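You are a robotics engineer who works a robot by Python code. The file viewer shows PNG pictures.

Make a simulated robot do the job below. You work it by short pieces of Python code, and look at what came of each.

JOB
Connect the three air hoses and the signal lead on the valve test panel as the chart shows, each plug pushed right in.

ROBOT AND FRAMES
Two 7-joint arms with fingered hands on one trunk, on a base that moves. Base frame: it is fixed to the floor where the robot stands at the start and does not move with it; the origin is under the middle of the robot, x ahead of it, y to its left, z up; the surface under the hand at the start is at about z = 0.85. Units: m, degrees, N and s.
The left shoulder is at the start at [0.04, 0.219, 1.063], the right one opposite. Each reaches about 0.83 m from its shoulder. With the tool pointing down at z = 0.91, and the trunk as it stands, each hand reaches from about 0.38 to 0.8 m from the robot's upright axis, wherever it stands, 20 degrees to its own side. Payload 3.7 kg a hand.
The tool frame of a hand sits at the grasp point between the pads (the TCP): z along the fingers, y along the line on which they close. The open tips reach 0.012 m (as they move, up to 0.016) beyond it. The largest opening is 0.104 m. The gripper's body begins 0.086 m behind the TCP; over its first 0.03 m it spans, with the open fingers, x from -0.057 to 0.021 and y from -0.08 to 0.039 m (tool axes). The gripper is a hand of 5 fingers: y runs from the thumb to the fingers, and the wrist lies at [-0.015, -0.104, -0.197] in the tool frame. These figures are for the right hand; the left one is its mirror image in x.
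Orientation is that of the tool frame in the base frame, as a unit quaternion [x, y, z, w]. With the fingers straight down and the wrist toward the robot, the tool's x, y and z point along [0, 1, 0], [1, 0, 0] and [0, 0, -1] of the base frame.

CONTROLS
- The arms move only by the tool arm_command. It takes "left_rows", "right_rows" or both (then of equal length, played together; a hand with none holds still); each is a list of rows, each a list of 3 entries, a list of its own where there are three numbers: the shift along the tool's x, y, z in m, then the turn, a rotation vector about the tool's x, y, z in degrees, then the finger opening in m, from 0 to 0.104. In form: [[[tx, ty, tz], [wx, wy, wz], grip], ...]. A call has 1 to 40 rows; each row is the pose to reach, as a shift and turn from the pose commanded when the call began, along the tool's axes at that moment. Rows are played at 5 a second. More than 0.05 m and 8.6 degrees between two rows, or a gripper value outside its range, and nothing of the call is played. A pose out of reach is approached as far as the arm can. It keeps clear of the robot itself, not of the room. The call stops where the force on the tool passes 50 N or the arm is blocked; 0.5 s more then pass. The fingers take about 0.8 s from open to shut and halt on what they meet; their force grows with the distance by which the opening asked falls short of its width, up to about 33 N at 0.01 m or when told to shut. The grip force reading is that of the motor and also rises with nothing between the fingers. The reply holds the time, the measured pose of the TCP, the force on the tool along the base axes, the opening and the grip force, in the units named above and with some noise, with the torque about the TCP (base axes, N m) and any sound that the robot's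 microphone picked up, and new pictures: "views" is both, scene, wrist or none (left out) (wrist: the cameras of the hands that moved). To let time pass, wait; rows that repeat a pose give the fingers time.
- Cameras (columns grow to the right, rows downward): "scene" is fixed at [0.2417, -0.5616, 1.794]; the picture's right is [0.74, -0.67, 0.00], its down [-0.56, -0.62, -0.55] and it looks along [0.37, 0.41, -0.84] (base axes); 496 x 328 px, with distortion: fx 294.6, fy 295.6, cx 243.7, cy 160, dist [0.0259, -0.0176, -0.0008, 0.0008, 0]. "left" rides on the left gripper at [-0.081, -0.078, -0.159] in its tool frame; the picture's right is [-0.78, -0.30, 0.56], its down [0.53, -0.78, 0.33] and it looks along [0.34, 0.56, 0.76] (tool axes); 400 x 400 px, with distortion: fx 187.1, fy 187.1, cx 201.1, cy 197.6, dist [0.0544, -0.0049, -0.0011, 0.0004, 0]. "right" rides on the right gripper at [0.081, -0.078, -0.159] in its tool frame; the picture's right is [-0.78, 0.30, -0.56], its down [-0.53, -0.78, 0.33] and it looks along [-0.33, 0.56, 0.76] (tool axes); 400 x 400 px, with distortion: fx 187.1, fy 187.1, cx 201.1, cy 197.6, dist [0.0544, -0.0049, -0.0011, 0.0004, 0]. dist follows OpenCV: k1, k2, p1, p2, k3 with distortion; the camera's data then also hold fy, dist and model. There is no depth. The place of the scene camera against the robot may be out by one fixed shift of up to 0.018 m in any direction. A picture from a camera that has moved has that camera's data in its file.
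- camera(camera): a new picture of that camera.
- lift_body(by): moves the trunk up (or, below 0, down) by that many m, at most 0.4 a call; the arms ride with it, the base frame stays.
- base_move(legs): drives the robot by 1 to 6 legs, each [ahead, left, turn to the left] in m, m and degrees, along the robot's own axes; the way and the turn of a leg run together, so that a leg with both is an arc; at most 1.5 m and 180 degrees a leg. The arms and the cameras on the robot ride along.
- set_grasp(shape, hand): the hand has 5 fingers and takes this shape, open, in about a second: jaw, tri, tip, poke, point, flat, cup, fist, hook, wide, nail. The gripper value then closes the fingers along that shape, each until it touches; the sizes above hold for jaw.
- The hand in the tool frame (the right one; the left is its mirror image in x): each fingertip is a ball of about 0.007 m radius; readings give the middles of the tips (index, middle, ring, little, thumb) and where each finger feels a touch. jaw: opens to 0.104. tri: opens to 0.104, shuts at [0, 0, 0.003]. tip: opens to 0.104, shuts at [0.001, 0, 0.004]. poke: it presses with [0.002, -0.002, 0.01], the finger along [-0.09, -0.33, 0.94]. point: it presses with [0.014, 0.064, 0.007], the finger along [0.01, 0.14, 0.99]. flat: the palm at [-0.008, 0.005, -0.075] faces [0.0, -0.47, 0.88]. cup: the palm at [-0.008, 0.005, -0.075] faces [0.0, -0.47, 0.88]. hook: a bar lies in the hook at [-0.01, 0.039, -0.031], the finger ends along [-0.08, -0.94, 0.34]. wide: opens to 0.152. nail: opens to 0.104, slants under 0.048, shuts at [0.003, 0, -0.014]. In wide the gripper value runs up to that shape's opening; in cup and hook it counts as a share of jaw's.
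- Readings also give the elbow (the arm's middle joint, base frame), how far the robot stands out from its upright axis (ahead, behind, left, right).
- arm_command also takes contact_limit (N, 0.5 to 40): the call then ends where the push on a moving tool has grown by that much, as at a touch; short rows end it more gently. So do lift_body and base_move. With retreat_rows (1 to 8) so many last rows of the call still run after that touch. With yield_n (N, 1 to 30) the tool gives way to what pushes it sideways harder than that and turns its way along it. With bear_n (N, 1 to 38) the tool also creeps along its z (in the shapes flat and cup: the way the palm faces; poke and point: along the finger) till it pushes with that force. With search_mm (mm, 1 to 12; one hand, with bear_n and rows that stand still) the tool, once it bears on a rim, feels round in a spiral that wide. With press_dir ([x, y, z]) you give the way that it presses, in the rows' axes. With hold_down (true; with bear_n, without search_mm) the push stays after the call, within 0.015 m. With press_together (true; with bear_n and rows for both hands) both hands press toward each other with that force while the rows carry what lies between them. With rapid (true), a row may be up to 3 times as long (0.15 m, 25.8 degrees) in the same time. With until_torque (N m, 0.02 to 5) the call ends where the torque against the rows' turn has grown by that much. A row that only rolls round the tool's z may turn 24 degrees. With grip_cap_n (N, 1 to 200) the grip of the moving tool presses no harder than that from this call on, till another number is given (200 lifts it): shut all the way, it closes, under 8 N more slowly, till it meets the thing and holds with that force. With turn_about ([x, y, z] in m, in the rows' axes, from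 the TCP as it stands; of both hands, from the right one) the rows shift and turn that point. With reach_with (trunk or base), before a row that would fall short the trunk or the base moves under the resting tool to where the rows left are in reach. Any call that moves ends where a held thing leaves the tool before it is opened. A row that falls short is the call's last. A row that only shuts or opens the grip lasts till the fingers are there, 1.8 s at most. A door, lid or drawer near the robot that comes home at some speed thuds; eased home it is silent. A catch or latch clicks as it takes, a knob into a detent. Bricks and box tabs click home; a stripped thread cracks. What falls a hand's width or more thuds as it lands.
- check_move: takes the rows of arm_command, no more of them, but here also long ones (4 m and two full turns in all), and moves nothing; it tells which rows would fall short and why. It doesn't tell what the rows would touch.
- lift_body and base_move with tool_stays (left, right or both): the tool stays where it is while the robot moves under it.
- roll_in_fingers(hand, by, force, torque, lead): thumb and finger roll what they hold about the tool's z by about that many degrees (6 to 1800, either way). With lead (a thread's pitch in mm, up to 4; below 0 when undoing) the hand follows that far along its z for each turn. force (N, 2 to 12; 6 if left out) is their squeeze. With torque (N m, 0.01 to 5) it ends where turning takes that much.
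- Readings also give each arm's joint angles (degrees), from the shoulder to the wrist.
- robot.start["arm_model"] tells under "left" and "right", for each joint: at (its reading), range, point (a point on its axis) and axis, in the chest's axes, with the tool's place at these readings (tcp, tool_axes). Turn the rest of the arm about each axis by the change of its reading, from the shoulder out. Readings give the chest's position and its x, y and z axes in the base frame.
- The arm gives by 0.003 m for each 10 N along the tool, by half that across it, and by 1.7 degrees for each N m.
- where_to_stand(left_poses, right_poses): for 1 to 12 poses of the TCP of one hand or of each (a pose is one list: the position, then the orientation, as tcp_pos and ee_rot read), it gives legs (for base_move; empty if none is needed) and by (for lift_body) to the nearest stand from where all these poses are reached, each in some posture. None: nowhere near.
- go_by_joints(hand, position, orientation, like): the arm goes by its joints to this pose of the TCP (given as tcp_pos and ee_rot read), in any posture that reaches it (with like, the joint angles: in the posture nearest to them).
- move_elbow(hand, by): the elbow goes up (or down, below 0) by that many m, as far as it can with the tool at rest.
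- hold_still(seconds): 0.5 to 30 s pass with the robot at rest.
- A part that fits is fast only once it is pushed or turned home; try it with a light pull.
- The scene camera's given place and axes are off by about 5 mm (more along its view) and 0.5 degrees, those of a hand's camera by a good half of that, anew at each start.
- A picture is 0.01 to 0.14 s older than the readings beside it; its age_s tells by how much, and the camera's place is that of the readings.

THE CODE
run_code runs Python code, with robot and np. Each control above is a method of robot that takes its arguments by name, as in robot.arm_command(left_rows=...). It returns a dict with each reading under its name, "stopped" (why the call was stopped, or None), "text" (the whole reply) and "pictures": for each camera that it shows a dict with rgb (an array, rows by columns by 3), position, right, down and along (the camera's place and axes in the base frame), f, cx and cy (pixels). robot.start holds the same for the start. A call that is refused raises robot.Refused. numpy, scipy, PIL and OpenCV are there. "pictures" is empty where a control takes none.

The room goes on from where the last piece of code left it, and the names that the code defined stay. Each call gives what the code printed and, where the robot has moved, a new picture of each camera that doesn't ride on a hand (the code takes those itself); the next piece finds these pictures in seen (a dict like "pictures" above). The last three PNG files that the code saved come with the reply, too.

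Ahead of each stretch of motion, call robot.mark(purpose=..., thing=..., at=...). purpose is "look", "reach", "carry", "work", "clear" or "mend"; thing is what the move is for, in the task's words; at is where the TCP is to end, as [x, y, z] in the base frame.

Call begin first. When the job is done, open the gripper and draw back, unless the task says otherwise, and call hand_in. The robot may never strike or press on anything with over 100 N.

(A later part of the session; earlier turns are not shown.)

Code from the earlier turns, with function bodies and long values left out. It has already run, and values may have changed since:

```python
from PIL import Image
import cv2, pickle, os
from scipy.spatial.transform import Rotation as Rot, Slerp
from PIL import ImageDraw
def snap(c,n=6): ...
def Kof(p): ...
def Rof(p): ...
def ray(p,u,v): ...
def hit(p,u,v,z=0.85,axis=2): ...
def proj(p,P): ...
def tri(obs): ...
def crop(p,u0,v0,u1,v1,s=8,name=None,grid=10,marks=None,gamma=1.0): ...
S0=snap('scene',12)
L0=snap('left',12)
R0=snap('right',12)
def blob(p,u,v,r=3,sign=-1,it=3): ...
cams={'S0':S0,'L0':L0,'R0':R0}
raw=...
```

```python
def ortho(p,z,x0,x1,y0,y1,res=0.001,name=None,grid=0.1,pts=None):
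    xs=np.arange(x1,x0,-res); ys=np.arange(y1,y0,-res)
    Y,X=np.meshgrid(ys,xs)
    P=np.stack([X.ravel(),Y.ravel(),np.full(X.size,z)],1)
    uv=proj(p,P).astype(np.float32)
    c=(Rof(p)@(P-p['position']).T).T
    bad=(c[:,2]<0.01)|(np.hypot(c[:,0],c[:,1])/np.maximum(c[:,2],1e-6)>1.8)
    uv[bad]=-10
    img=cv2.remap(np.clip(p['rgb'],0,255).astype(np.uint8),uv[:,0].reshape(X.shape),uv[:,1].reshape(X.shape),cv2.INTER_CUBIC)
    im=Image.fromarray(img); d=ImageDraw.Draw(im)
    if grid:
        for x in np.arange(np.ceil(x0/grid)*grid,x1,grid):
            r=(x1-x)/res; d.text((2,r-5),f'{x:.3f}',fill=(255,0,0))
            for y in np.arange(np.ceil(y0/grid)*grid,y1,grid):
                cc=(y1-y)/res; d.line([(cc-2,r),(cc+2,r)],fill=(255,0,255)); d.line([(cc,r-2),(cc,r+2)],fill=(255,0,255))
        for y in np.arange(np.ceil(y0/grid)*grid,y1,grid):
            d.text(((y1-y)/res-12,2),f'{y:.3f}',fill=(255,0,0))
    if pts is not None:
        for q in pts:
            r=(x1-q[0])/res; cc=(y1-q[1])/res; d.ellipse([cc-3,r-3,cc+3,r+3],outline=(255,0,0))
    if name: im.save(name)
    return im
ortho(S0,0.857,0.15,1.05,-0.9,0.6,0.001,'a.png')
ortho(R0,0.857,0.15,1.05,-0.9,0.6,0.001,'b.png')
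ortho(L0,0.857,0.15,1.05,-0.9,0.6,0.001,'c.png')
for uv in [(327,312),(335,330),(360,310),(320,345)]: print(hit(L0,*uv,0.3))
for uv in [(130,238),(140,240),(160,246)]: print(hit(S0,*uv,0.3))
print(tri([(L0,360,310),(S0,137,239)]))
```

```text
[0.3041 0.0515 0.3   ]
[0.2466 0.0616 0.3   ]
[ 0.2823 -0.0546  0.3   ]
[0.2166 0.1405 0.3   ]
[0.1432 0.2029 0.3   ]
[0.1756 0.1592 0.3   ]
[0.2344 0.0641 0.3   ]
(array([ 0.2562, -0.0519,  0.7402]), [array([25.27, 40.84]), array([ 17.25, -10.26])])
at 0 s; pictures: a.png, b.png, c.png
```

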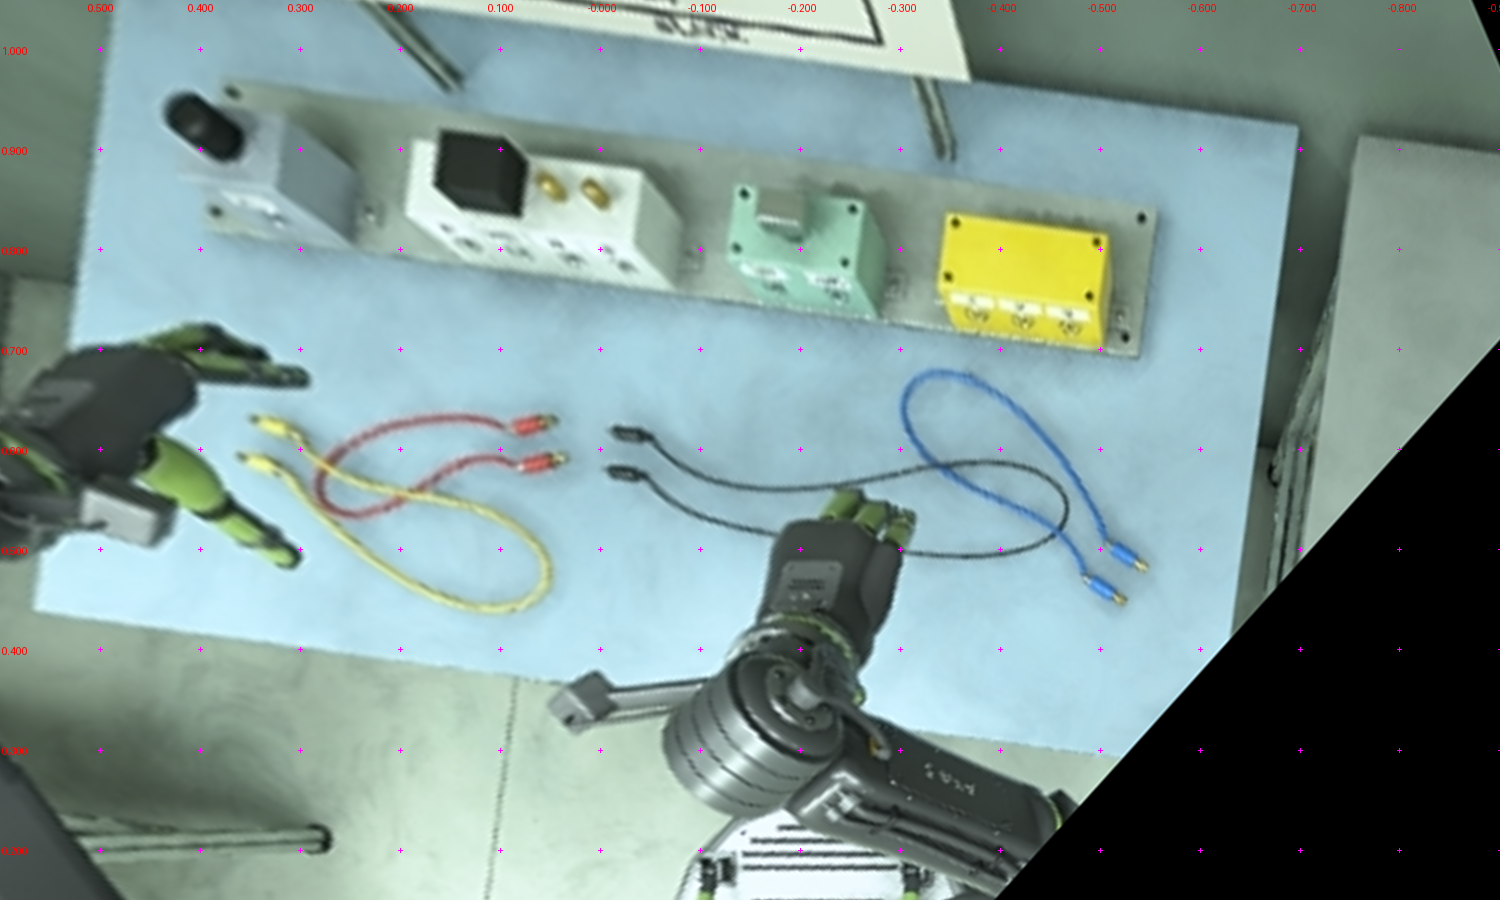

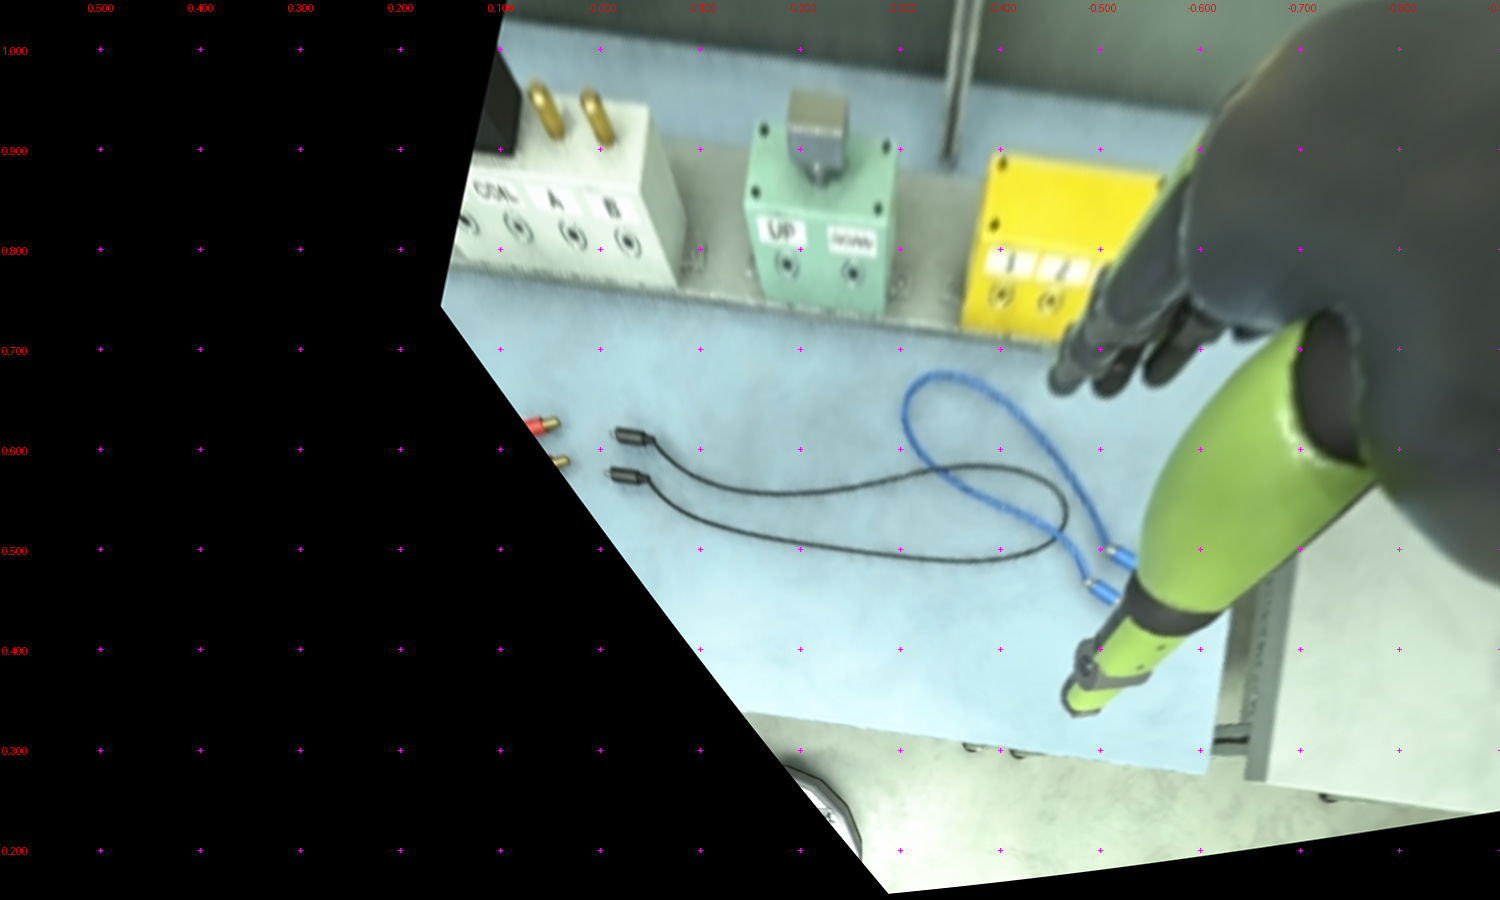

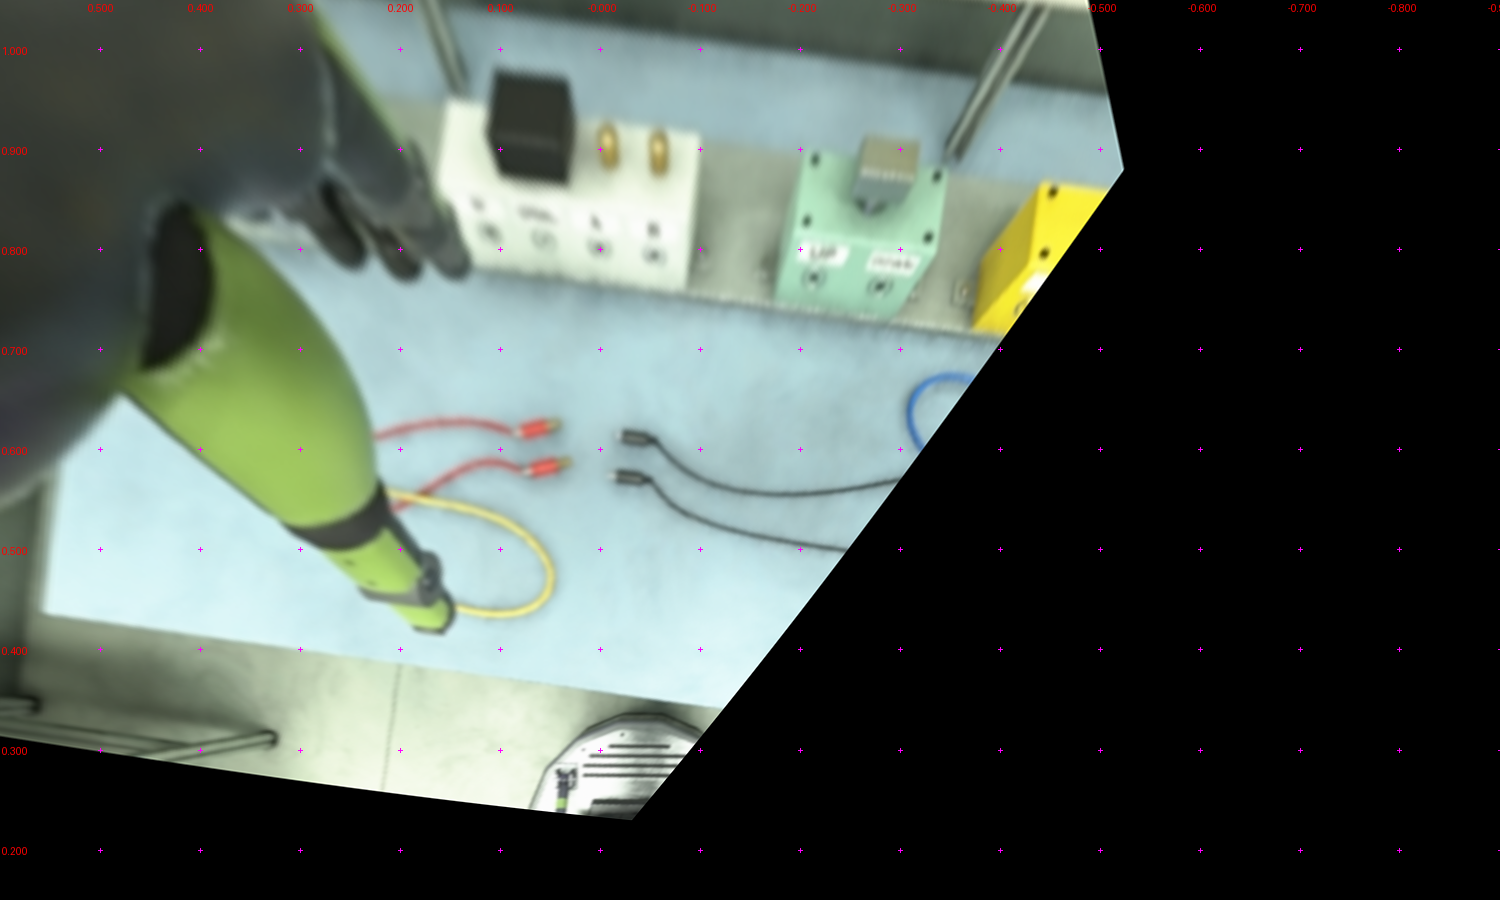

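```python
robot.mark(purpose="reach",thing="hose plug (pinch shape)",at=[0.371,-0.343,1.138])
r=robot.set_grasp(shape='tip',hand='right'); print(r['text'])
S1=snap('scene',6); R1=snap('right',6); L1=snap('left',6)
crop(S1,140,170,290,260,8,'a.png')
crop(R1,0,0,400,400,3,'b.png',grid=50)
```

```text
t: 0.9
left_tcp_pos: [0.4585, 0.0198, 1.1782]
left_ee_rot: [0.707, 0.707, 0.0, -0.002]
left_contact_force: [0.0, 0.9, 0.1]
left_ft_torque: [-0.01, 0.03, 0.0]
left_grip_width: 0.1035
left_grasp_force: 0.1
left_shape: jaw
left_fingertips: [[-0.0058, 0.058, 0.0026], [0.011, 0.0583, 0.0042], [0.0283, 0.06, -0.0006], [0.0435, 0.0576, -0.0189], [0.0003, -0.059, 0.0021]]
left_joint angles: [114.7, 12.5, -60.1, 84.6, 74.0, -115.3, 65.3]
left_elbow: [0.3236, 0.2712, 1.2019]
right_tcp_pos: [0.3707, -0.3429, 1.1375]
right_ee_rot: [0.707, 0.707, 0.0, -0.002]
right_contact_force: [0.9, 0.0, 0.4]
right_ft_torque: [0.0, -0.03, 0.0]
right_grip_width: 0.1029
right_grasp_force: 0.1
right_shape: tip
right_fingertips: [[0.0009, 0.0579, 0.0029], [-0.0091, -0.0032, -0.0428], [-0.0251, -0.0069, -0.0522], [-0.0368, -0.0079, -0.056], [-0.001, -0.0585, 0.002]]
right_joint angles: [102.4, 67.8, -43.3, 110.8, 89.6, -115.3, 39.2]
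right_elbow: [0.1668, -0.5071, 1.106]
trunk travel left (down, up): [-0.3, 0.171]
robot x, y, heading: [0.0028, 0.0011, 0.2]
stands out: [0.534, 0.399, 0.343, 0.585]
chest position: [0.0013, -0.0019, 1.0627]
chest axes: [[1.0, 0.0, -0.0012], [0.0, 1.0, 0.0016], [0.0012, -0.0016, 1.0]]
at 1 s; pictures: scene, a.png, b.png
```

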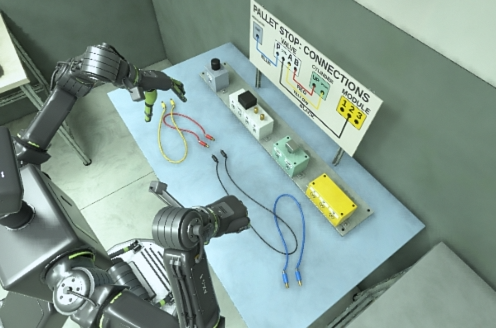

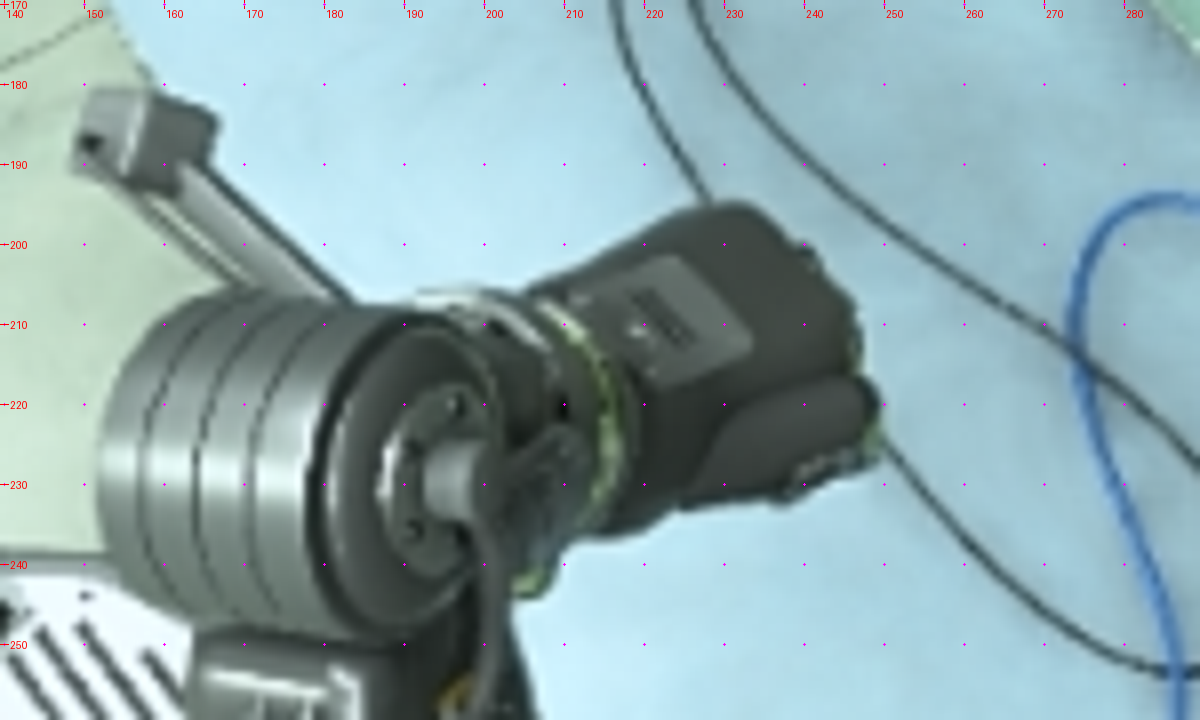

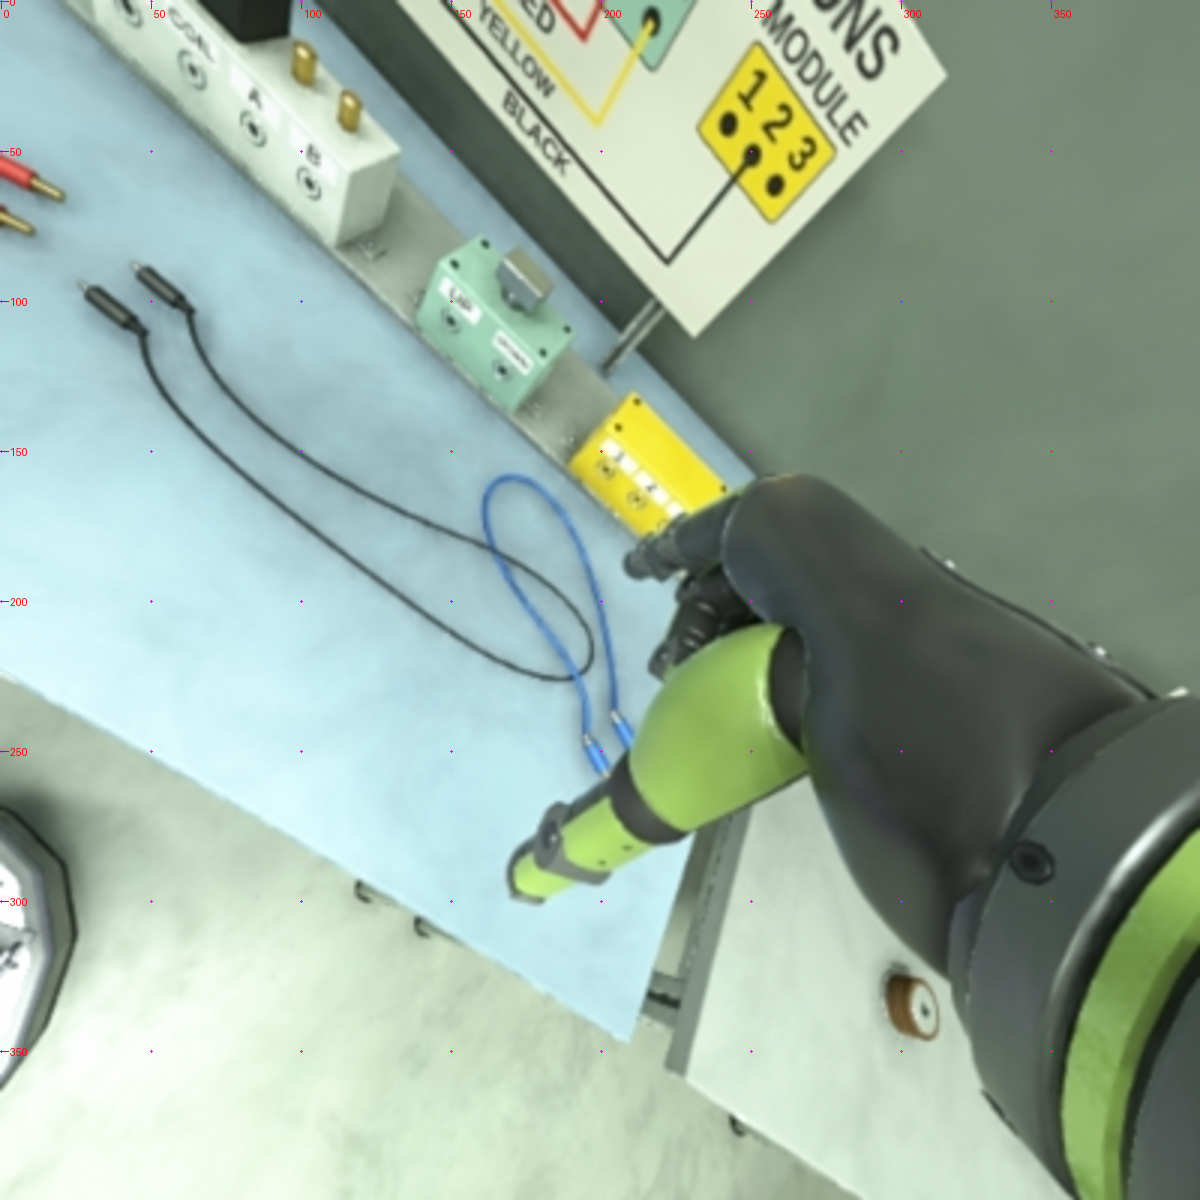

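```python
AM=robot.start['arm_model']
def rotm(ax,a):
    ax=np.array(ax,float);ax/=np.linalg.norm(ax)
    K=np.array([[0,-ax[2],ax[1]],[ax[2],0,-ax[0]],[-ax[1],ax[0],0]])
    return np.eye(3)+np.sin(a)*K+(1-np.cos(a))*K@K
def fk(h,q):
    m=AM[h];R=np.eye(3);t=np.zeros(3);pts=[];axs=[]
    for i in range(7):
        p=np.array(m['point'][i]);pts.append(R@p+t);axs.append(R@np.array(m['axis'][i]))
        Ri=rotm(m['axis'][i],np.radians(q[i]-m['at'][i]))
        t=t+R@(p-Ri@p);R=R@Ri
    return R@np.array(m['tcp'])+t,R@np.array(m['tool_axes']).T,np.array(pts),np.array(axs)
def chest(base,dz=0):
    Rz=Rot.from_euler('z',base[2],degrees=True).as_matrix()
    return np.array([base[0],base[1],1.0627+dz]),Rz
def ik(h,P,R,base,dz=0,q0=None,iters=60,wmid=0.02):
    c,Rc=chest(base,dz);Pl=Rc.T@(P-c);Rl=Rc.T@R
    rg=np.array(AM[h]['range']);mid=rg.mean(1);half=(rg[:,1]-rg[:,0])/2
    q=np.array(q0 if q0 is not None else AM[h]['at'],float)
    for it in range(iters):
        p,Rr,pts,axs=fk(h,q)
        e=np.r_[Pl-p,0.3*Rot.from_matrix(Rl@Rr.T).as_rotvec()]
        J=np.vstack([np.cross(axs,p-pts).T,0.3*axs.T])
        n=np.linalg.norm(e); 
        if n>0.1:e*=0.1/n
        Jp=J.T@np.linalg.inv(J@J.T+1e-4*np.eye(6))
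        z=-((q-mid)/half)**5*wmid*10*(it<iters-10)
        dq=Jp@e+(np.eye(7)-Jp@J)@z
        q=np.clip(q+np.degrees(dq),rg[:,0],rg[:,1])
    p,Rr,pts,axs=fk(h,q)
    err=np.linalg.norm(Pl-p)+0.3*np.linalg.norm(Rot.from_matrix(Rl@Rr.T).as_rotvec())
    marg=np.min(np.minimum(q-rg[:,0],rg[:,1]-q))
    return q,err,marg,(Rc@pts.T).T+c
def graspR(h,fam,psi,tilt,roll=0):
    # plug heading psi (deg); fam 'I': plug points to the index side, 'L': to the little finger side; tilt: fingers lean toward the plug's tip
    d=np.array([np.cos(np.radians(psi)),np.sin(np.radians(psi)),0])
    s=(1 if h=='right' else -1)*(1 if fam=='I' else -1)
    t=np.radians(tilt)
    z=np.array([0,0,-1.])*np.cos(t)+d*np.sin(t)
    x=s*(d*np.cos(t)+np.array([0,0,1.])*np.sin(t))
    y=np.cross(z,x)
    R=np.stack([x,y,z],1)
    # roll>0 brings the wrist toward upright over the TCP (thumb side rises)
    return rotm(d,np.radians(roll)*(-s))@R
PSI=-8.2
ports0=dict(OUT=[0.802,0.275,0.905],P=[0.7724,0.0923,0.905],COIL=[0.765,0.043,0.905],A=[0.758,-0.005,0.905],B=[0.751,-0.055,0.905],UP=[0.729,-0.196,0.905],DOWN=[0.720,-0.255,0.905],M2=[0.695,-0.425,0.905])
dI=np.array([np.cos(np.radians(PSI)),np.sin(np.radians(PSI)),0])
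print(graspR('right','L',0,0,20)@[-0.015,-0.104,-0.197])
seeds={'right':[[40,30,-20,80,30,-30,0],[60,70,-60,80,90,-60,40],[20,20,0,90,-60,30,-60],[70,60,-60,60,100,-80,-60]]}
seeds['left']=seeds['right']
def best(h,P,R,base,dz):
    out=[ik(h,P,R,base,dz,s) for s in seeds[h]]
    out.sort(key=lambda o:(o[1]>0.002,-o[2] if o[1]<=0.002 else o[1]))
    return out[0]
for fam in 'LI':
  for tilt in [0,20,35]:
    for dz in [0,0.12]:
        s=f'{fam} tilt{tilt} dz{dz}: '
        for k in ['P','B','DOWN','M2']:
            q,err,m,pts=best('right',np.array(ports0[k])-0.015*dI,graspR('right',fam,PSI,tilt),(0.05,0,-8),dz)
            s+=f'{k} e{err:.3f} m{m:.0f} | '
        print(s,np.round(q))
```

```text
[ 0.015  -0.1651  0.1495]
L tilt0 dz0: P e0.262 m0 | B e0.104 m16 | DOWN e0.091 m21 | M2 e0.151 m11 |  [  84.   32.  -53.   39.   89. -104.  -87.]
L tilt0 dz0.12: P e0.257 m22 | B e0.299 m14 | DOWN e0.783 m0 | M2 e0.437 m0 |  [  92.    2.  -62.    2.   94.  -94. -131.]
L tilt20 dz0: P e0.088 m0 | B e0.005 m2 | DOWN e0.000 m33 | M2 e0.026 m8 |  [  90.   23.  -48.   10.   89.  -90. -111.]
L tilt20 dz0.12: P e0.175 m0 | B e0.015 m0 | DOWN e0.000 m28 | M2 e0.063 m39 |  [  68.   38.  -54.   44.  100.  -76. -101.]
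L tilt35 dz0: P e0.034 m5 | B e0.000 m29 | DOWN e0.000 m55 | M2 e0.000 m39 |  [  79.   39.  -55.   41.  104.  -73. -107.]
L tilt35 dz0.12: P e0.063 m0 | B e0.000 m27 | DOWN e0.000 m53 | M2 e0.000 m32 |  [  67.   34.  -48.   34.  102.  -67. -119.]
I tilt0 dz0: P e0.286 m0 | B e0.168 m6 | DOWN e0.105 m10 | M2 e0.023 m11 |  [  95.    7. -105.   13. -112.   93.  -86.]
I tilt0 dz0.12: P e0.318 m6 | B e0.222 m7 | DOWN e0.048 m3 | M2 e0.081 m14 |  [ 79.  -0.  20.  16. -54. -86.  90.]
I tilt20 dz0: P e0.342 m0 | B e0.113 m8 | DOWN e0.000 m22 | M2 e0.000 m28 |  [ 100.   25. -108.   53. -116.   87.  -54.]
I tilt20 dz0.12: P e0.311 m1 | B e0.148 m0 | DOWN e0.000 m22 | M2 e0.000 m37 |  [  87.   23. -108.   49. -122.   78.  -48.]
I tilt35 dz0: P e0.286 m0 | B e0.061 m1 | DOWN e0.000 m26 | M2 e0.000 m33 |  [ 100.   33. -110.   71. -127.   82.  -34.]
I tilt35 dz0.12: P e0.362 m0 | B e0.090 m7 | DOWN e0.000 m30 | M2 e0.000 m30 |  [  87.   31. -112.   66. -134.   74.  -26.]
at 1 s; pictures: none, as the robot has not moved
```

```python
a=crop(S0,0,0,130,200,5,None,grid=50,gamma=0.7); b=crop(S0,300,250,420,328,8,None,grid=50,gamma=0.6)
im=Image.new('RGB',(a.width+b.width,a.height)); im.paste(a,(0,0)); im.paste(b,(a.width,0)); im.save('a.png')
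crop(L0,50,280,400,400,4,'b.png',grid=50,gamma=0.7)
crop(R0,100,250,280,400,7,'c.png',grid=50,gamma=0.7)
print(hit(R0,121,298,0),hit(R0,141,309,0),hit(R0,245,375,0),hit(L0,193,376,0),hit(L0,126,381,0),hit(S0,87,163,0))
```

```text
[ 0.3182 -0.5828 -0.    ] [ 0.3028 -0.7221  0.    ] [ 0.1736 -1.6338  0.    ] [0.1911 1.0344 0.    ] [0.2851 1.6965 0.    ] [0.1775 1.0485 0.    ]
at 1 s; pictures: a.png, b.png, c.png
```

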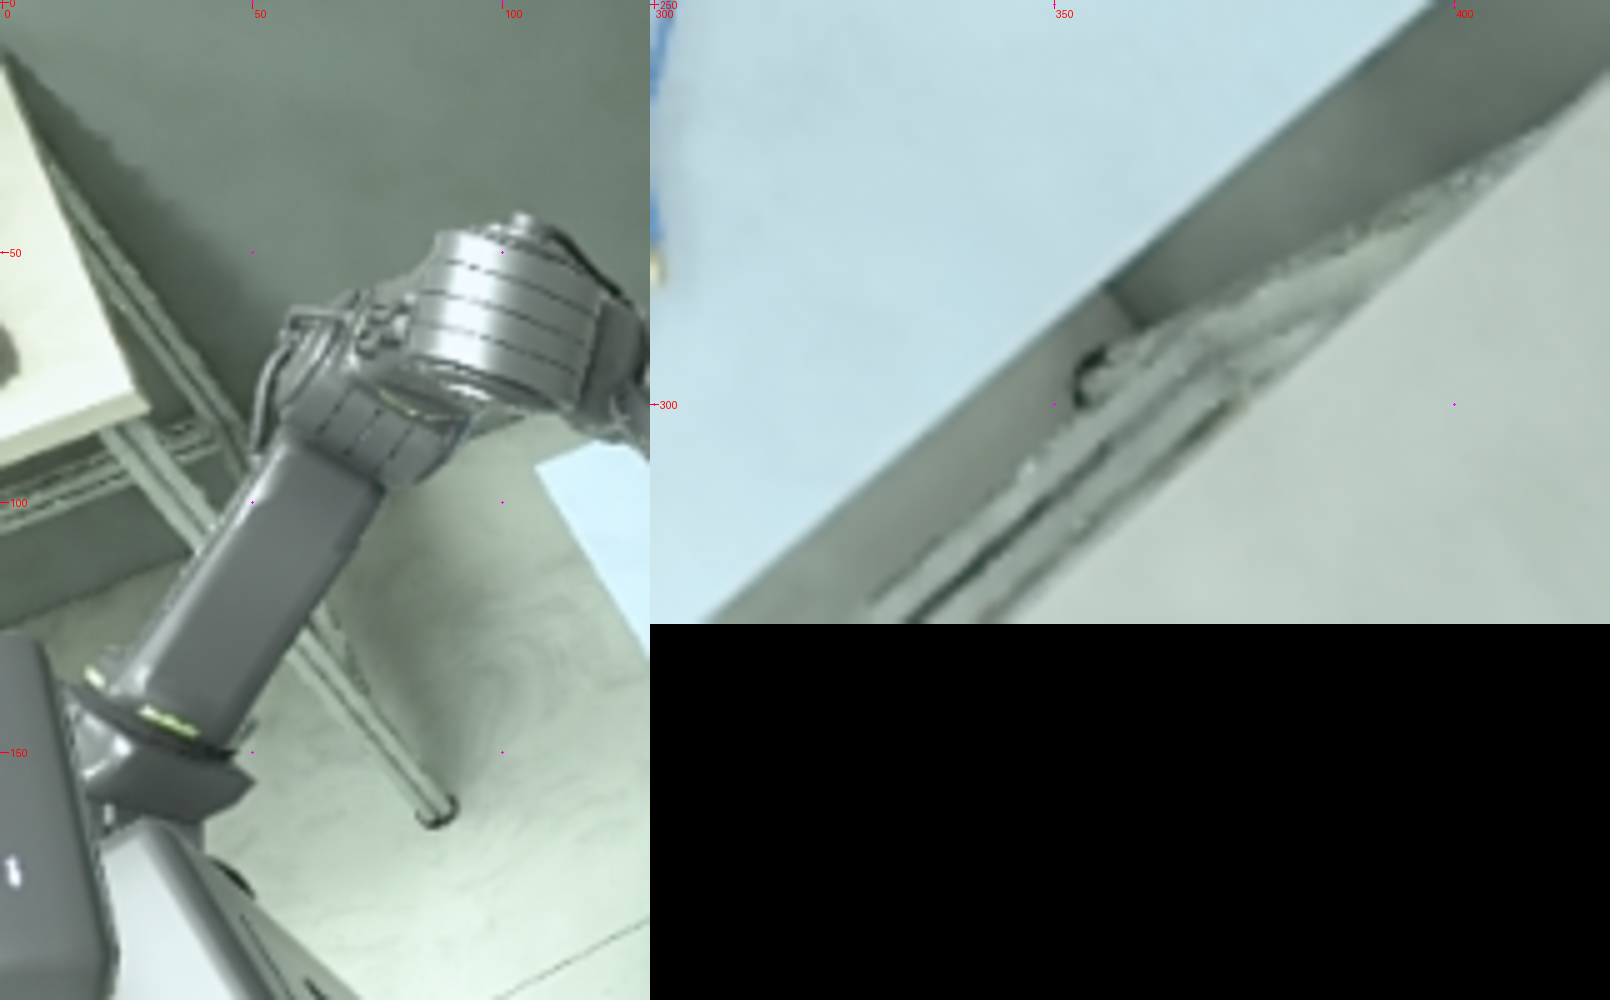

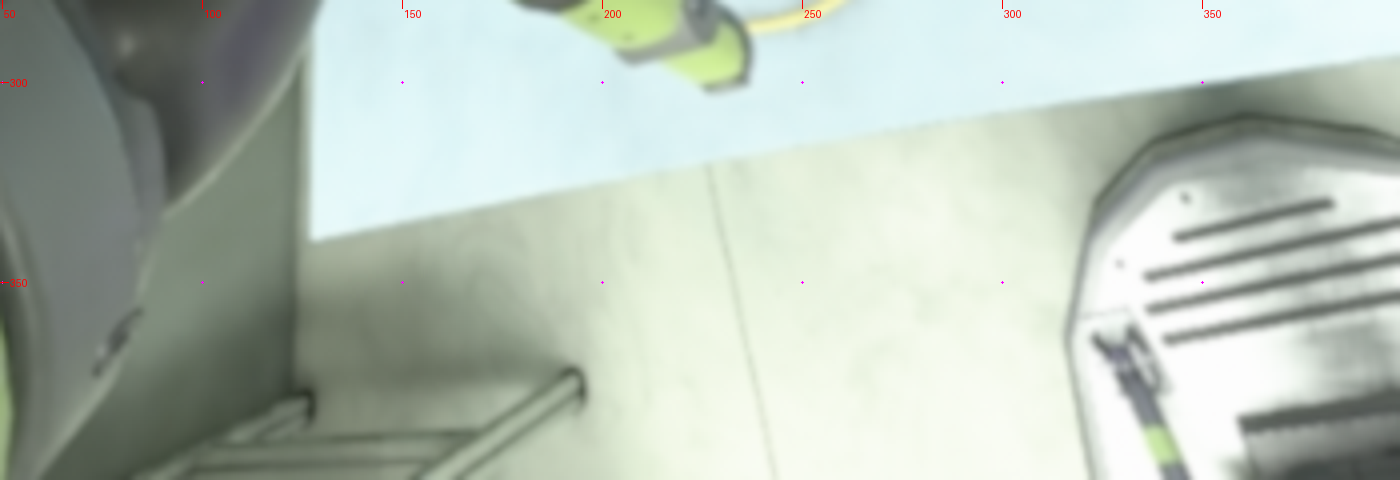

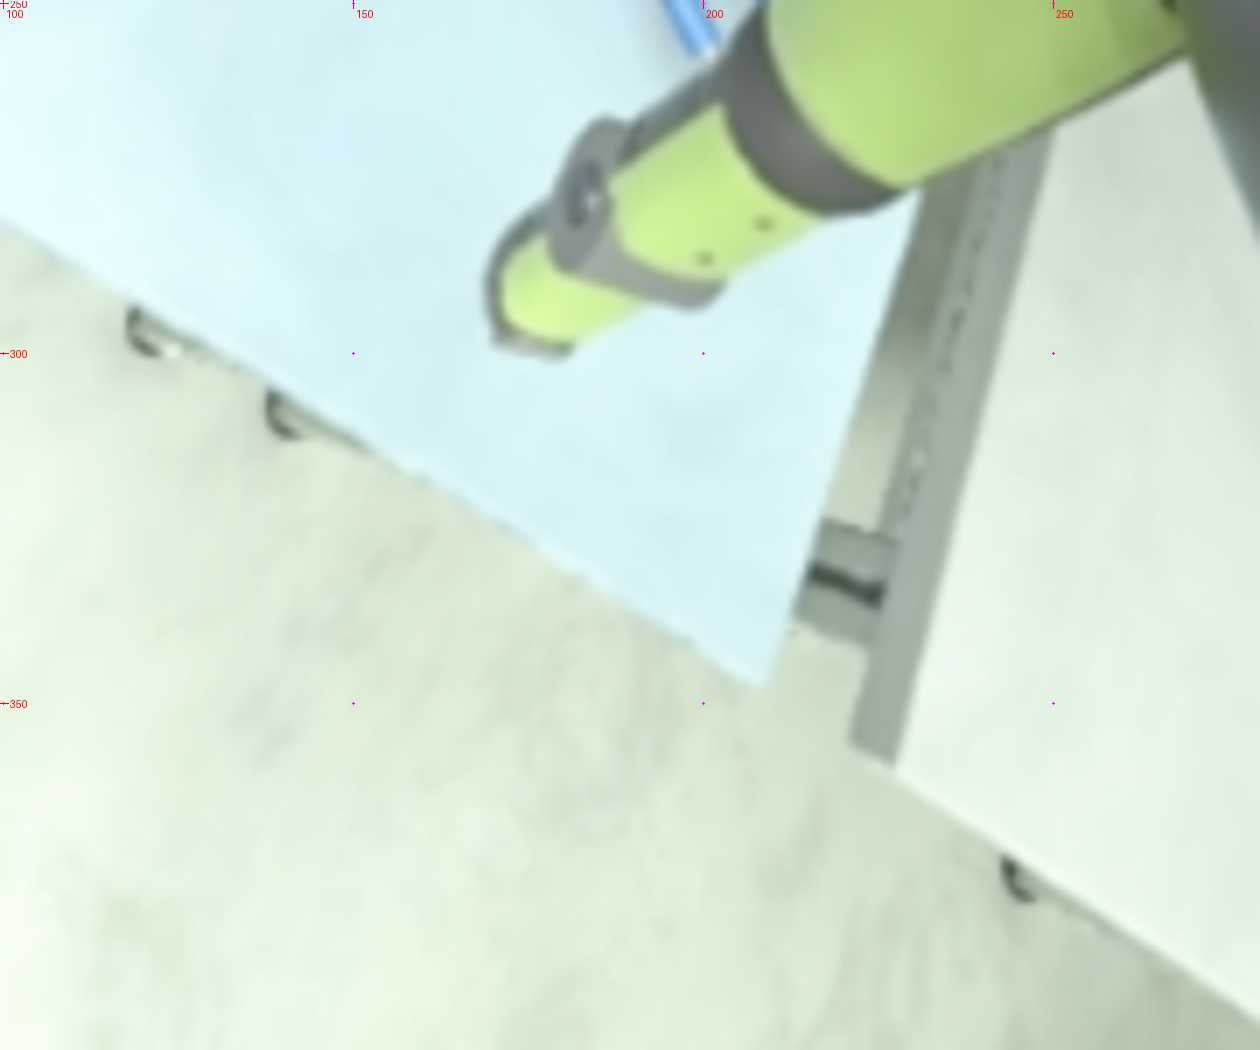

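```python
ortho(S0,0.857,0.42,0.68,-0.12,0.40,0.00035,'a.png',grid=0.05)
ortho(S0,0.857,0.40,0.72,-0.60,-0.25,0.00035,'b.png',grid=0.05)
plugs0=dict(red1=([0.624,0.068,0.857],-81),red2=([0.586,0.057,0.857],-81),bk1=([0.613,-0.031,0.857],85),bk2=([0.574,-0.025,0.857],85),y1=([0.625,0.33,0.857],72),y2=([0.587,0.342,0.857],72),bl_a=([0.46,-0.505,0.857],-123),bl_b=([0.495,-0.525,0.857],-123))
import time
t0=time.time()
for base,dz in [((0.11,-0.04,-8),0.0),((0.11,-0.04,-8),0.12)]:
    print(base,dz)
    for h,fam,k in [('right','L','red1'),('left','I','red1'),('left','L','bk1'),('right','I','bk1'),('left','L','y1'),('right','L','bl_b')]:
        P,psi=plugs0[k]
        q,err,m,pts=best(h,np.array(P),graspR(h,fam,psi,38),base,dz)
        print('  pick',h,fam,k,f'e{err:.3f} m{m:.0f}',np.round(q),pts[3])
    for h,k in [('left','OUT'),('left','P'),('left','COIL'),('left','A'),('left','B'),('left','UP'),('right','COIL'),('right','A'),('right','B'),('right','UP'),('right','DOWN'),('right','M2')]:
        q,err,m,pts=best(h,np.array(ports0[k])-0.015*dI,graspR(h,'L',PSI,38),base,dz)
        print('  ins',h,k,f'e{err:.3f} m{m:.0f}',np.round(q),pts[3])
print(time.time()-t0)
```

```text
(0.11, -0.04, -8) 0.0
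  pick right L red1 e0.124 m0 [ 85. -23. -93.  52.  37. -99.  50.] [ 0.4181 -0.1591  1.0376]
  pick left I red1 e0.000 m21 [  41.   60.  -44.  123. -135.   59.  -94.] [0.3383 0.4206 0.9424]
  pick left L bk1 e0.000 m17 [ 106.    4. -116.   94.   65.  -98.   79.] [0.4849 0.1366 1.141 ]
  pick right I bk1 e0.000 m38 [ 61.  23. -67. 106.  40. -63.  87.] [ 0.3658 -0.406   0.9277]
  pick left L y1 e0.000 m21 [ 26.  71. -26. 123.  30. -81.  16.] [0.284  0.4595 0.9727]
  pick right L bl_b e0.000 m18 [ 31.  -3.  15. 113. -46. -97. -29.] [ 0.299  -0.2761  0.8029]
  ins left OUT e0.000 m52 [ 91.  58. -90.  55. -45.  63.  63.] [0.4001 0.4017 1.0655]
  ins left P e0.000 m61 [ 76.  50. -67.  82. 100. -54. -79.] [0.4226 0.3727 1.0188]
  ins left COIL e0.000 m59 [ 77.  45. -68.  85.  94. -52. -70.] [0.4376 0.3521 1.016 ]
  ins left A e0.000 m58 [ 72.  38. -61.  86.  83. -56. -63.] [0.4523 0.3192 0.9919]
  ins left B e0.000 m56 [ 77.  33. -68.  85.  80. -52. -56.] [0.4678 0.2934 1.0064]
  ins left UP e0.000 m36 [ 80.  13. -73.  76.  68. -52. -42.] [0.4928 0.1834 1.0136]
  ins right COIL e0.000 m19 [ 84.  -4. -77.  58.  67. -48. -39.] [ 0.4345 -0.2615  1.0344]
  ins right A e0.000 m27 [ 82.   4. -75.  67.  67. -50. -39.] [ 0.4296 -0.3095  1.0244]
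  ins right B e0.000 m35 [ 80.  12. -73.  75.  68. -51. -41.] [ 0.4181 -0.3534  1.0152]
  ins right UP e0.000 m56 [ 76.  33. -68.  86.  79. -52. -54.] [ 0.3628 -0.4552  1.0063]
  ins right DOWN e0.000 m57 [ 70.  39. -58.  87.  82. -57. -63.] [ 0.3363 -0.4788  0.9876]
  ins right M2 e0.000 m56 [ 74.  56. -63.  76. 108. -59. -92.] [ 0.2689 -0.5369  1.0192]
(0.11, -0.04, -8) 0.12
  pick right L red1 e0.166 m0 [ 62. -23. -88.  42.  12. -92.  47.] [ 0.3878 -0.155   1.0529]
  pick left I red1 e0.000 m30 [  7.  26.  -9. 114.  32. -63.  50.] [0.2515 0.3017 0.9014]
  pick left L bk1 e0.000 m13 [  82.    6. -110.   87.   43. -102.   78.] [0.4908 0.1415 1.13  ]
  pick right I bk1 e0.000 m44 [ 45.  21. -66.  97.  27. -51.  81.] [ 0.3218 -0.3883  0.9758]
  pick left L y1 e0.000 m29 [  3.  22.  10. 115.   1. -74. -26.] [0.2307 0.2874 0.8908]
  pick right L bl_b e0.000 m25 [ 15.   8.   5. 105. -35. -90.  -4.] [ 0.2122 -0.3224  0.8865]
  ins left OUT e0.000 m47 [ 77.  54. -90.  49. -37.  56.  49.] [0.4077 0.389  1.1359]
  ins left P e0.000 m65 [ 62.  48. -66.  78.  99. -43. -89.] [0.4128 0.3646 1.084 ]
  ins left COIL e0.000 m63 [ 56.  40. -55.  81.  84. -48. -79.] [0.4183 0.3344 1.0495]
  ins left A e0.000 m62 [ 66.  39. -74.  82.  85. -38. -69.] [0.4417 0.3229 1.0846]
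  ins left B e0.000 m56 [ 66.  33. -73.  81.  76. -39. -61.] [0.4541 0.2911 1.0759]
  ins left UP e0.000 m35 [ 68.  12. -76.  71.  61. -41. -44.] [0.4762 0.1808 1.0706]
  ins right COIL e0.000 m17 [ 71.  -6. -80.  52.  60. -37. -42.] [ 0.4207 -0.2508  1.0873]
  ins right A e0.000 m26 [ 70.   3. -78.  63.  59. -39. -41.] [ 0.4153 -0.3009  1.0787]
  ins right B e0.000 m35 [ 68.  12. -76.  70.  61. -40. -44.] [ 0.4032 -0.346   1.0722]
  ins right UP e0.000 m55 [ 66.  32. -73.  82.  75. -39. -59.] [ 0.3498 -0.4491  1.0751]
  ins right DOWN e0.000 m61 [ 66.  40. -74.  83.  85. -38. -69.] [ 0.3248 -0.4814  1.086 ]
  ins right M2 e0.000 m58 [  57.   52.  -57.   72.  106.  -51. -102.] [ 0.2637 -0.5233  1.0798]
11.405224561691284
at 1 s; pictures: a.png, b.png
```

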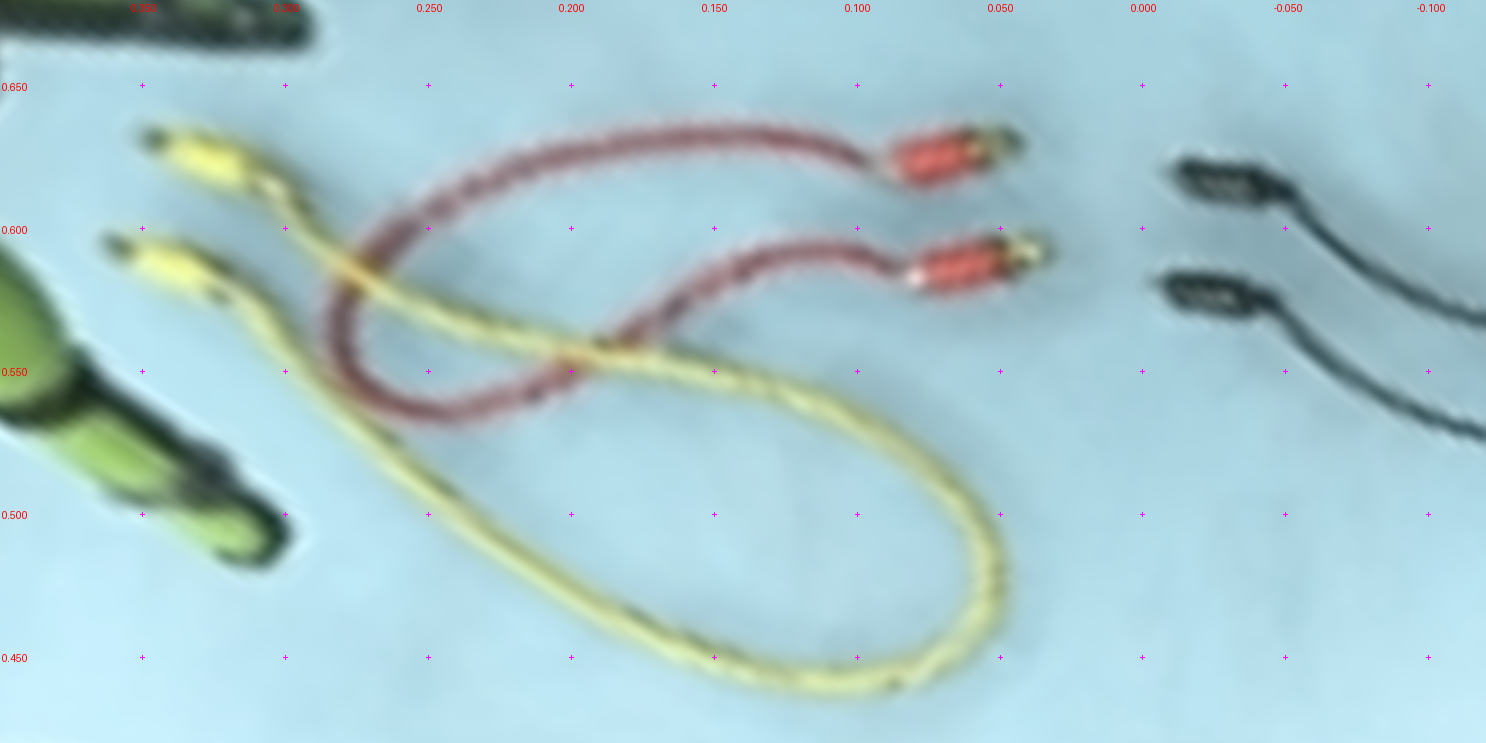

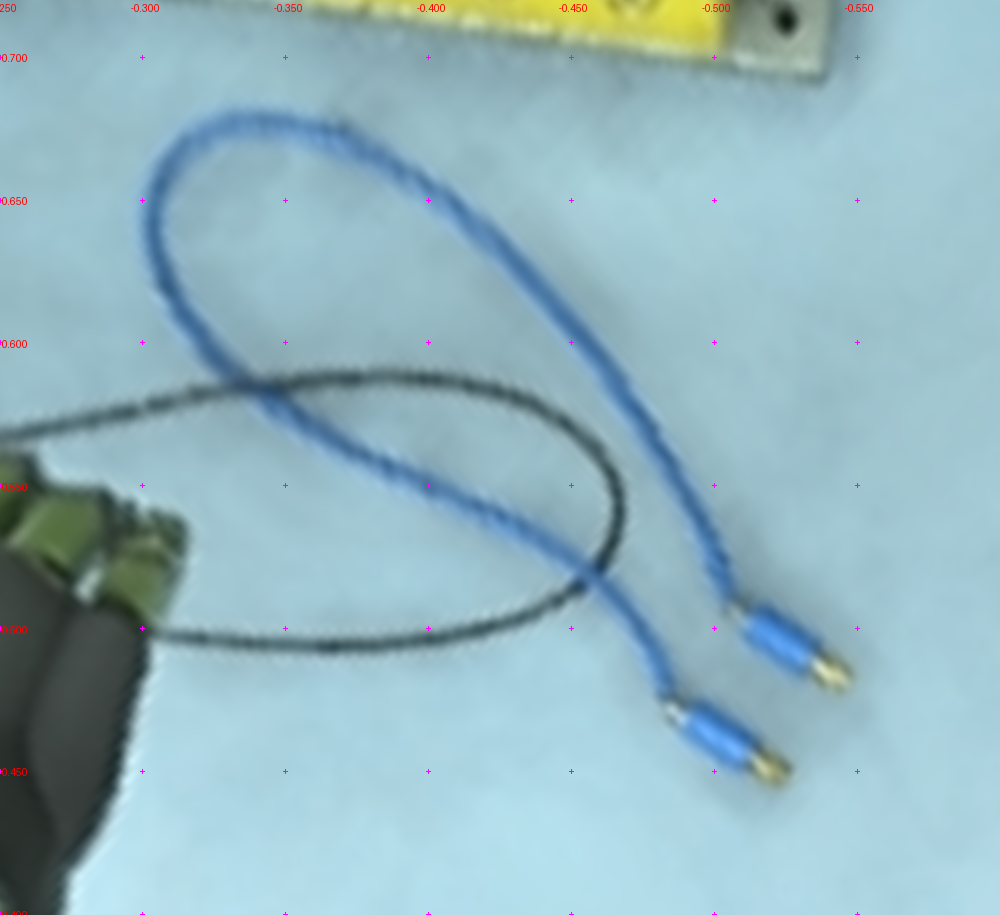

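```python
for uv,z in [((108,262),0.85),((108,262),0.8),((85,215),1.0),((72,190),1.1)]: print(hit(S0,*uv,z))
for base,dz in [((0.085,-0.20,-8.2),0.12),((0.08,-0.25,-8.2),0.12)]:
    print(base,dz)
    for h,fam,k in [('left','L','bk1'),('left','L','bk2')]:
        P,psi=plugs0[k]
        q,err,m,pts=best(h,np.array(P),graspR(h,fam,psi,38),base,dz)
        print('  pick',h,fam,k,f'e{err:.3f} m{m:.0f}',np.round(q),pts[3])
    for h,k in [('left','COIL'),('left','M2')]:
        q,err,m,pts=best(h,np.array(ports0[k])-0.015*dI,graspR(h,'L',PSI,38),base,dz)
        print('  ins',h,k,f'e{err:.3f} m{m:.0f}',np.round(q),pts[3])
def pose7(P,R): return list(map(float,P))+list(map(float,Rot.from_matrix(R).as_quat()))
r=robot.where_to_stand(left_poses=[pose7(plugs0['bk1'][0],graspR('left','L',85,38)),pose7(np.array(ports0['M2'])-0.015*dI,graspR('left','L',PSI,38)),pose7(np.array(ports0['COIL'])-0.015*dI,graspR('left','L',PSI,38))])
print(r['text'])
```

```text
[ 0.0901 -0.0997  0.85  ]
[ 0.0821 -0.0752  0.8   ]
[ 0.1289 -0.01    1.    ]
[0.1495 0.0089 1.1   ]
(0.085, -0.2, -8.2) 0.12
  pick left L bk1 e0.000 m23 [ 18.   1. -19. 104. -37. -92.  -2.] [ 0.2709 -0.0047  0.8876]
  pick left L bk2 e0.000 m22 [ 11.  -1. -18. 113. -40. -92.  -5.] [ 0.2333 -0.0097  0.8758]
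  ins left COIL e0.000 m56 [  57.   51.  -53.   65.  108.  -56. -109.] [0.3691 0.2228 1.0774]
  ins left M2 e0.000 m24 [ 70.   1. -79.  60.  59. -39. -41.] [ 0.4499 -0.0443  1.0799]
(0.08, -0.25, -8.2) 0.12
  pick left L bk1 e0.000 m25 [ 16.   2. -10. 107. -34. -87.  -9.] [ 0.2557 -0.0435  0.8834]
  pick left L bk2 e0.000 m25 [  9.   2. -10. 115. -35. -89. -11.] [ 0.2211 -0.042   0.8733]
  ins left COIL e0.000 m54 [ 78.  56. -92.  56. -38.  51.  52.] [0.3725 0.1858 1.1404]
  ins left M2 e0.000 m33 [ 69.  10. -77.  69.  59. -40. -43.] [ 0.4476 -0.0453  1.0723]
legs: [[0.225, -0.15, 0.0]]
by: 0.0
at 1 s; pictures: scene
```

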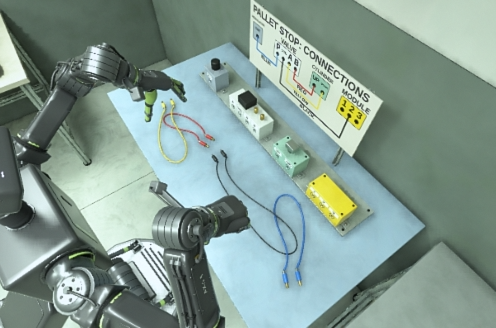

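```python
last={}
def keep(r,show=True):
    last.update({k:v for k,v in r.items() if k not in('pictures',)})
    if show:
        print('t',r.get('t'),'stopped:',r.get('stopped'))
        for h in ['left','right']:
            if h+'_tcp_pos' in r: print(' ',h,r[h+'_tcp_pos'],'F',r[h+'_contact_force'],'T',r[h+'_ft_torque'],'w',r[h+'_grip_width'],'gf',r[h+'_grasp_force'],'q',r[h+'_joint angles'])
        extra=[l for l in r['text'].split('\n') if not l.startswith(('t:','left_tcp','left_ee','left_contact_force:','left_ft','left_grip_w','left_grasp','left_shape','left_fingertips','left_joint','left_elbow','right_tcp','right_ee','right_contact_force:','right_ft','right_grip_w','right_grasp','right_shape','right_fingertips','right_joint','right_elbow','trunk travel','robot x','stands out','chest'))]
        if extra: print('  >>','\n  >> '.join(extra))
    return r
def drive_to(x,y,th,**kw):
    b=last['robot x, y, heading']; dth=th-b[2]
    d=Rot.from_euler('z',-(b[2]+dth/2),degrees=True).apply([x-b[0],y-b[1],0])
    return keep(robot.base_move(legs=[[float(d[0]),float(d[1]),float(dth)]],**kw))
keep(robot.start,False)
robot.mark(purpose="reach",thing="signal lead plug",at=[0.613,-0.031,0.86])
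keep(robot.lift_body(by=0.12))
L2=snap('left',6);R2=snap('right',6)
r=drive_to(0.085,-0.22,-8.2); print(r['robot x, y, heading'],r['chest position'],r['stands out'])
r=keep(robot.set_grasp(shape='tip',hand='left')); print(r['left_fingertips'])
S3=snap('scene',8);L3=snap('left',8);R3=snap('right',8)
crop(L3,0,0,400,400,3,'a.png',grid=50);crop(R3,0,0,400,400,3,'b.png',grid=50)
```

```text
t 2.9 stopped: None
  left [0.4586, 0.0194, 1.2967] F [-0.3, 0.2, -0.3] T [-0.03, -0.01, -0.03] w 0.1035 gf 0.1 q [114.8, 12.5, -60.0, 84.6, 74.1, -115.4, 65.4]
  right [0.3714, -0.3431, 1.2573] F [0.6, 0.7, 0.4] T [0.0, -0.04, 0.02] w 0.1038 gf 0.1 q [102.3, 67.5, -42.9, 110.7, 89.6, -115.7, 39.2]
t 5.3 stopped: None
  left [0.5391, -0.2674, 1.2988] F [0.2, 0.4, -0.3] T [-0.02, 0.01, -0.02] w 0.1035 gf 0.1 q [114.9, 12.5, -60.0, 84.4, 74.1, -115.4, 65.2]
  right [0.4019, -0.6143, 1.2575] F [0.2, -0.3, -0.3] T [0.0, -0.01, 0.0] w 0.1038 gf 0.0 q [102.4, 67.4, -42.9, 110.6, 89.6, -115.8, 39.3]
[0.0796, -0.2208, -8.2] [0.0835, -0.2244, 1.1801] [0.534, 0.331, 0.342, 0.585]
t 6.2 stopped: None
  left [0.5391, -0.2659, 1.299] F [0.7, 0.1, -1.3] T [0.03, 0.01, 0.0] w 0.0975 gf 0.1 q [114.9, 12.4, -60.0, 84.4, 74.1, -115.4, 65.2]
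  right [0.4024, -0.6135, 1.2568] F [-0.1, 0.2, -0.6] T [-0.01, 0.02, 0.0] w 0.1038 gf 0.0 q [102.4, 67.5, -42.9, 110.6, 89.6, -115.8, 39.2]
[[0.0002, 0.0579, 0.0021], [0.0092, -0.003, -0.046], [0.0249, -0.0064, -0.0529], [0.0375, -0.0102, -0.0564], [0.0003, -0.059, 0.0021]]
at 7 s; pictures: scene, a.png, b.png
```

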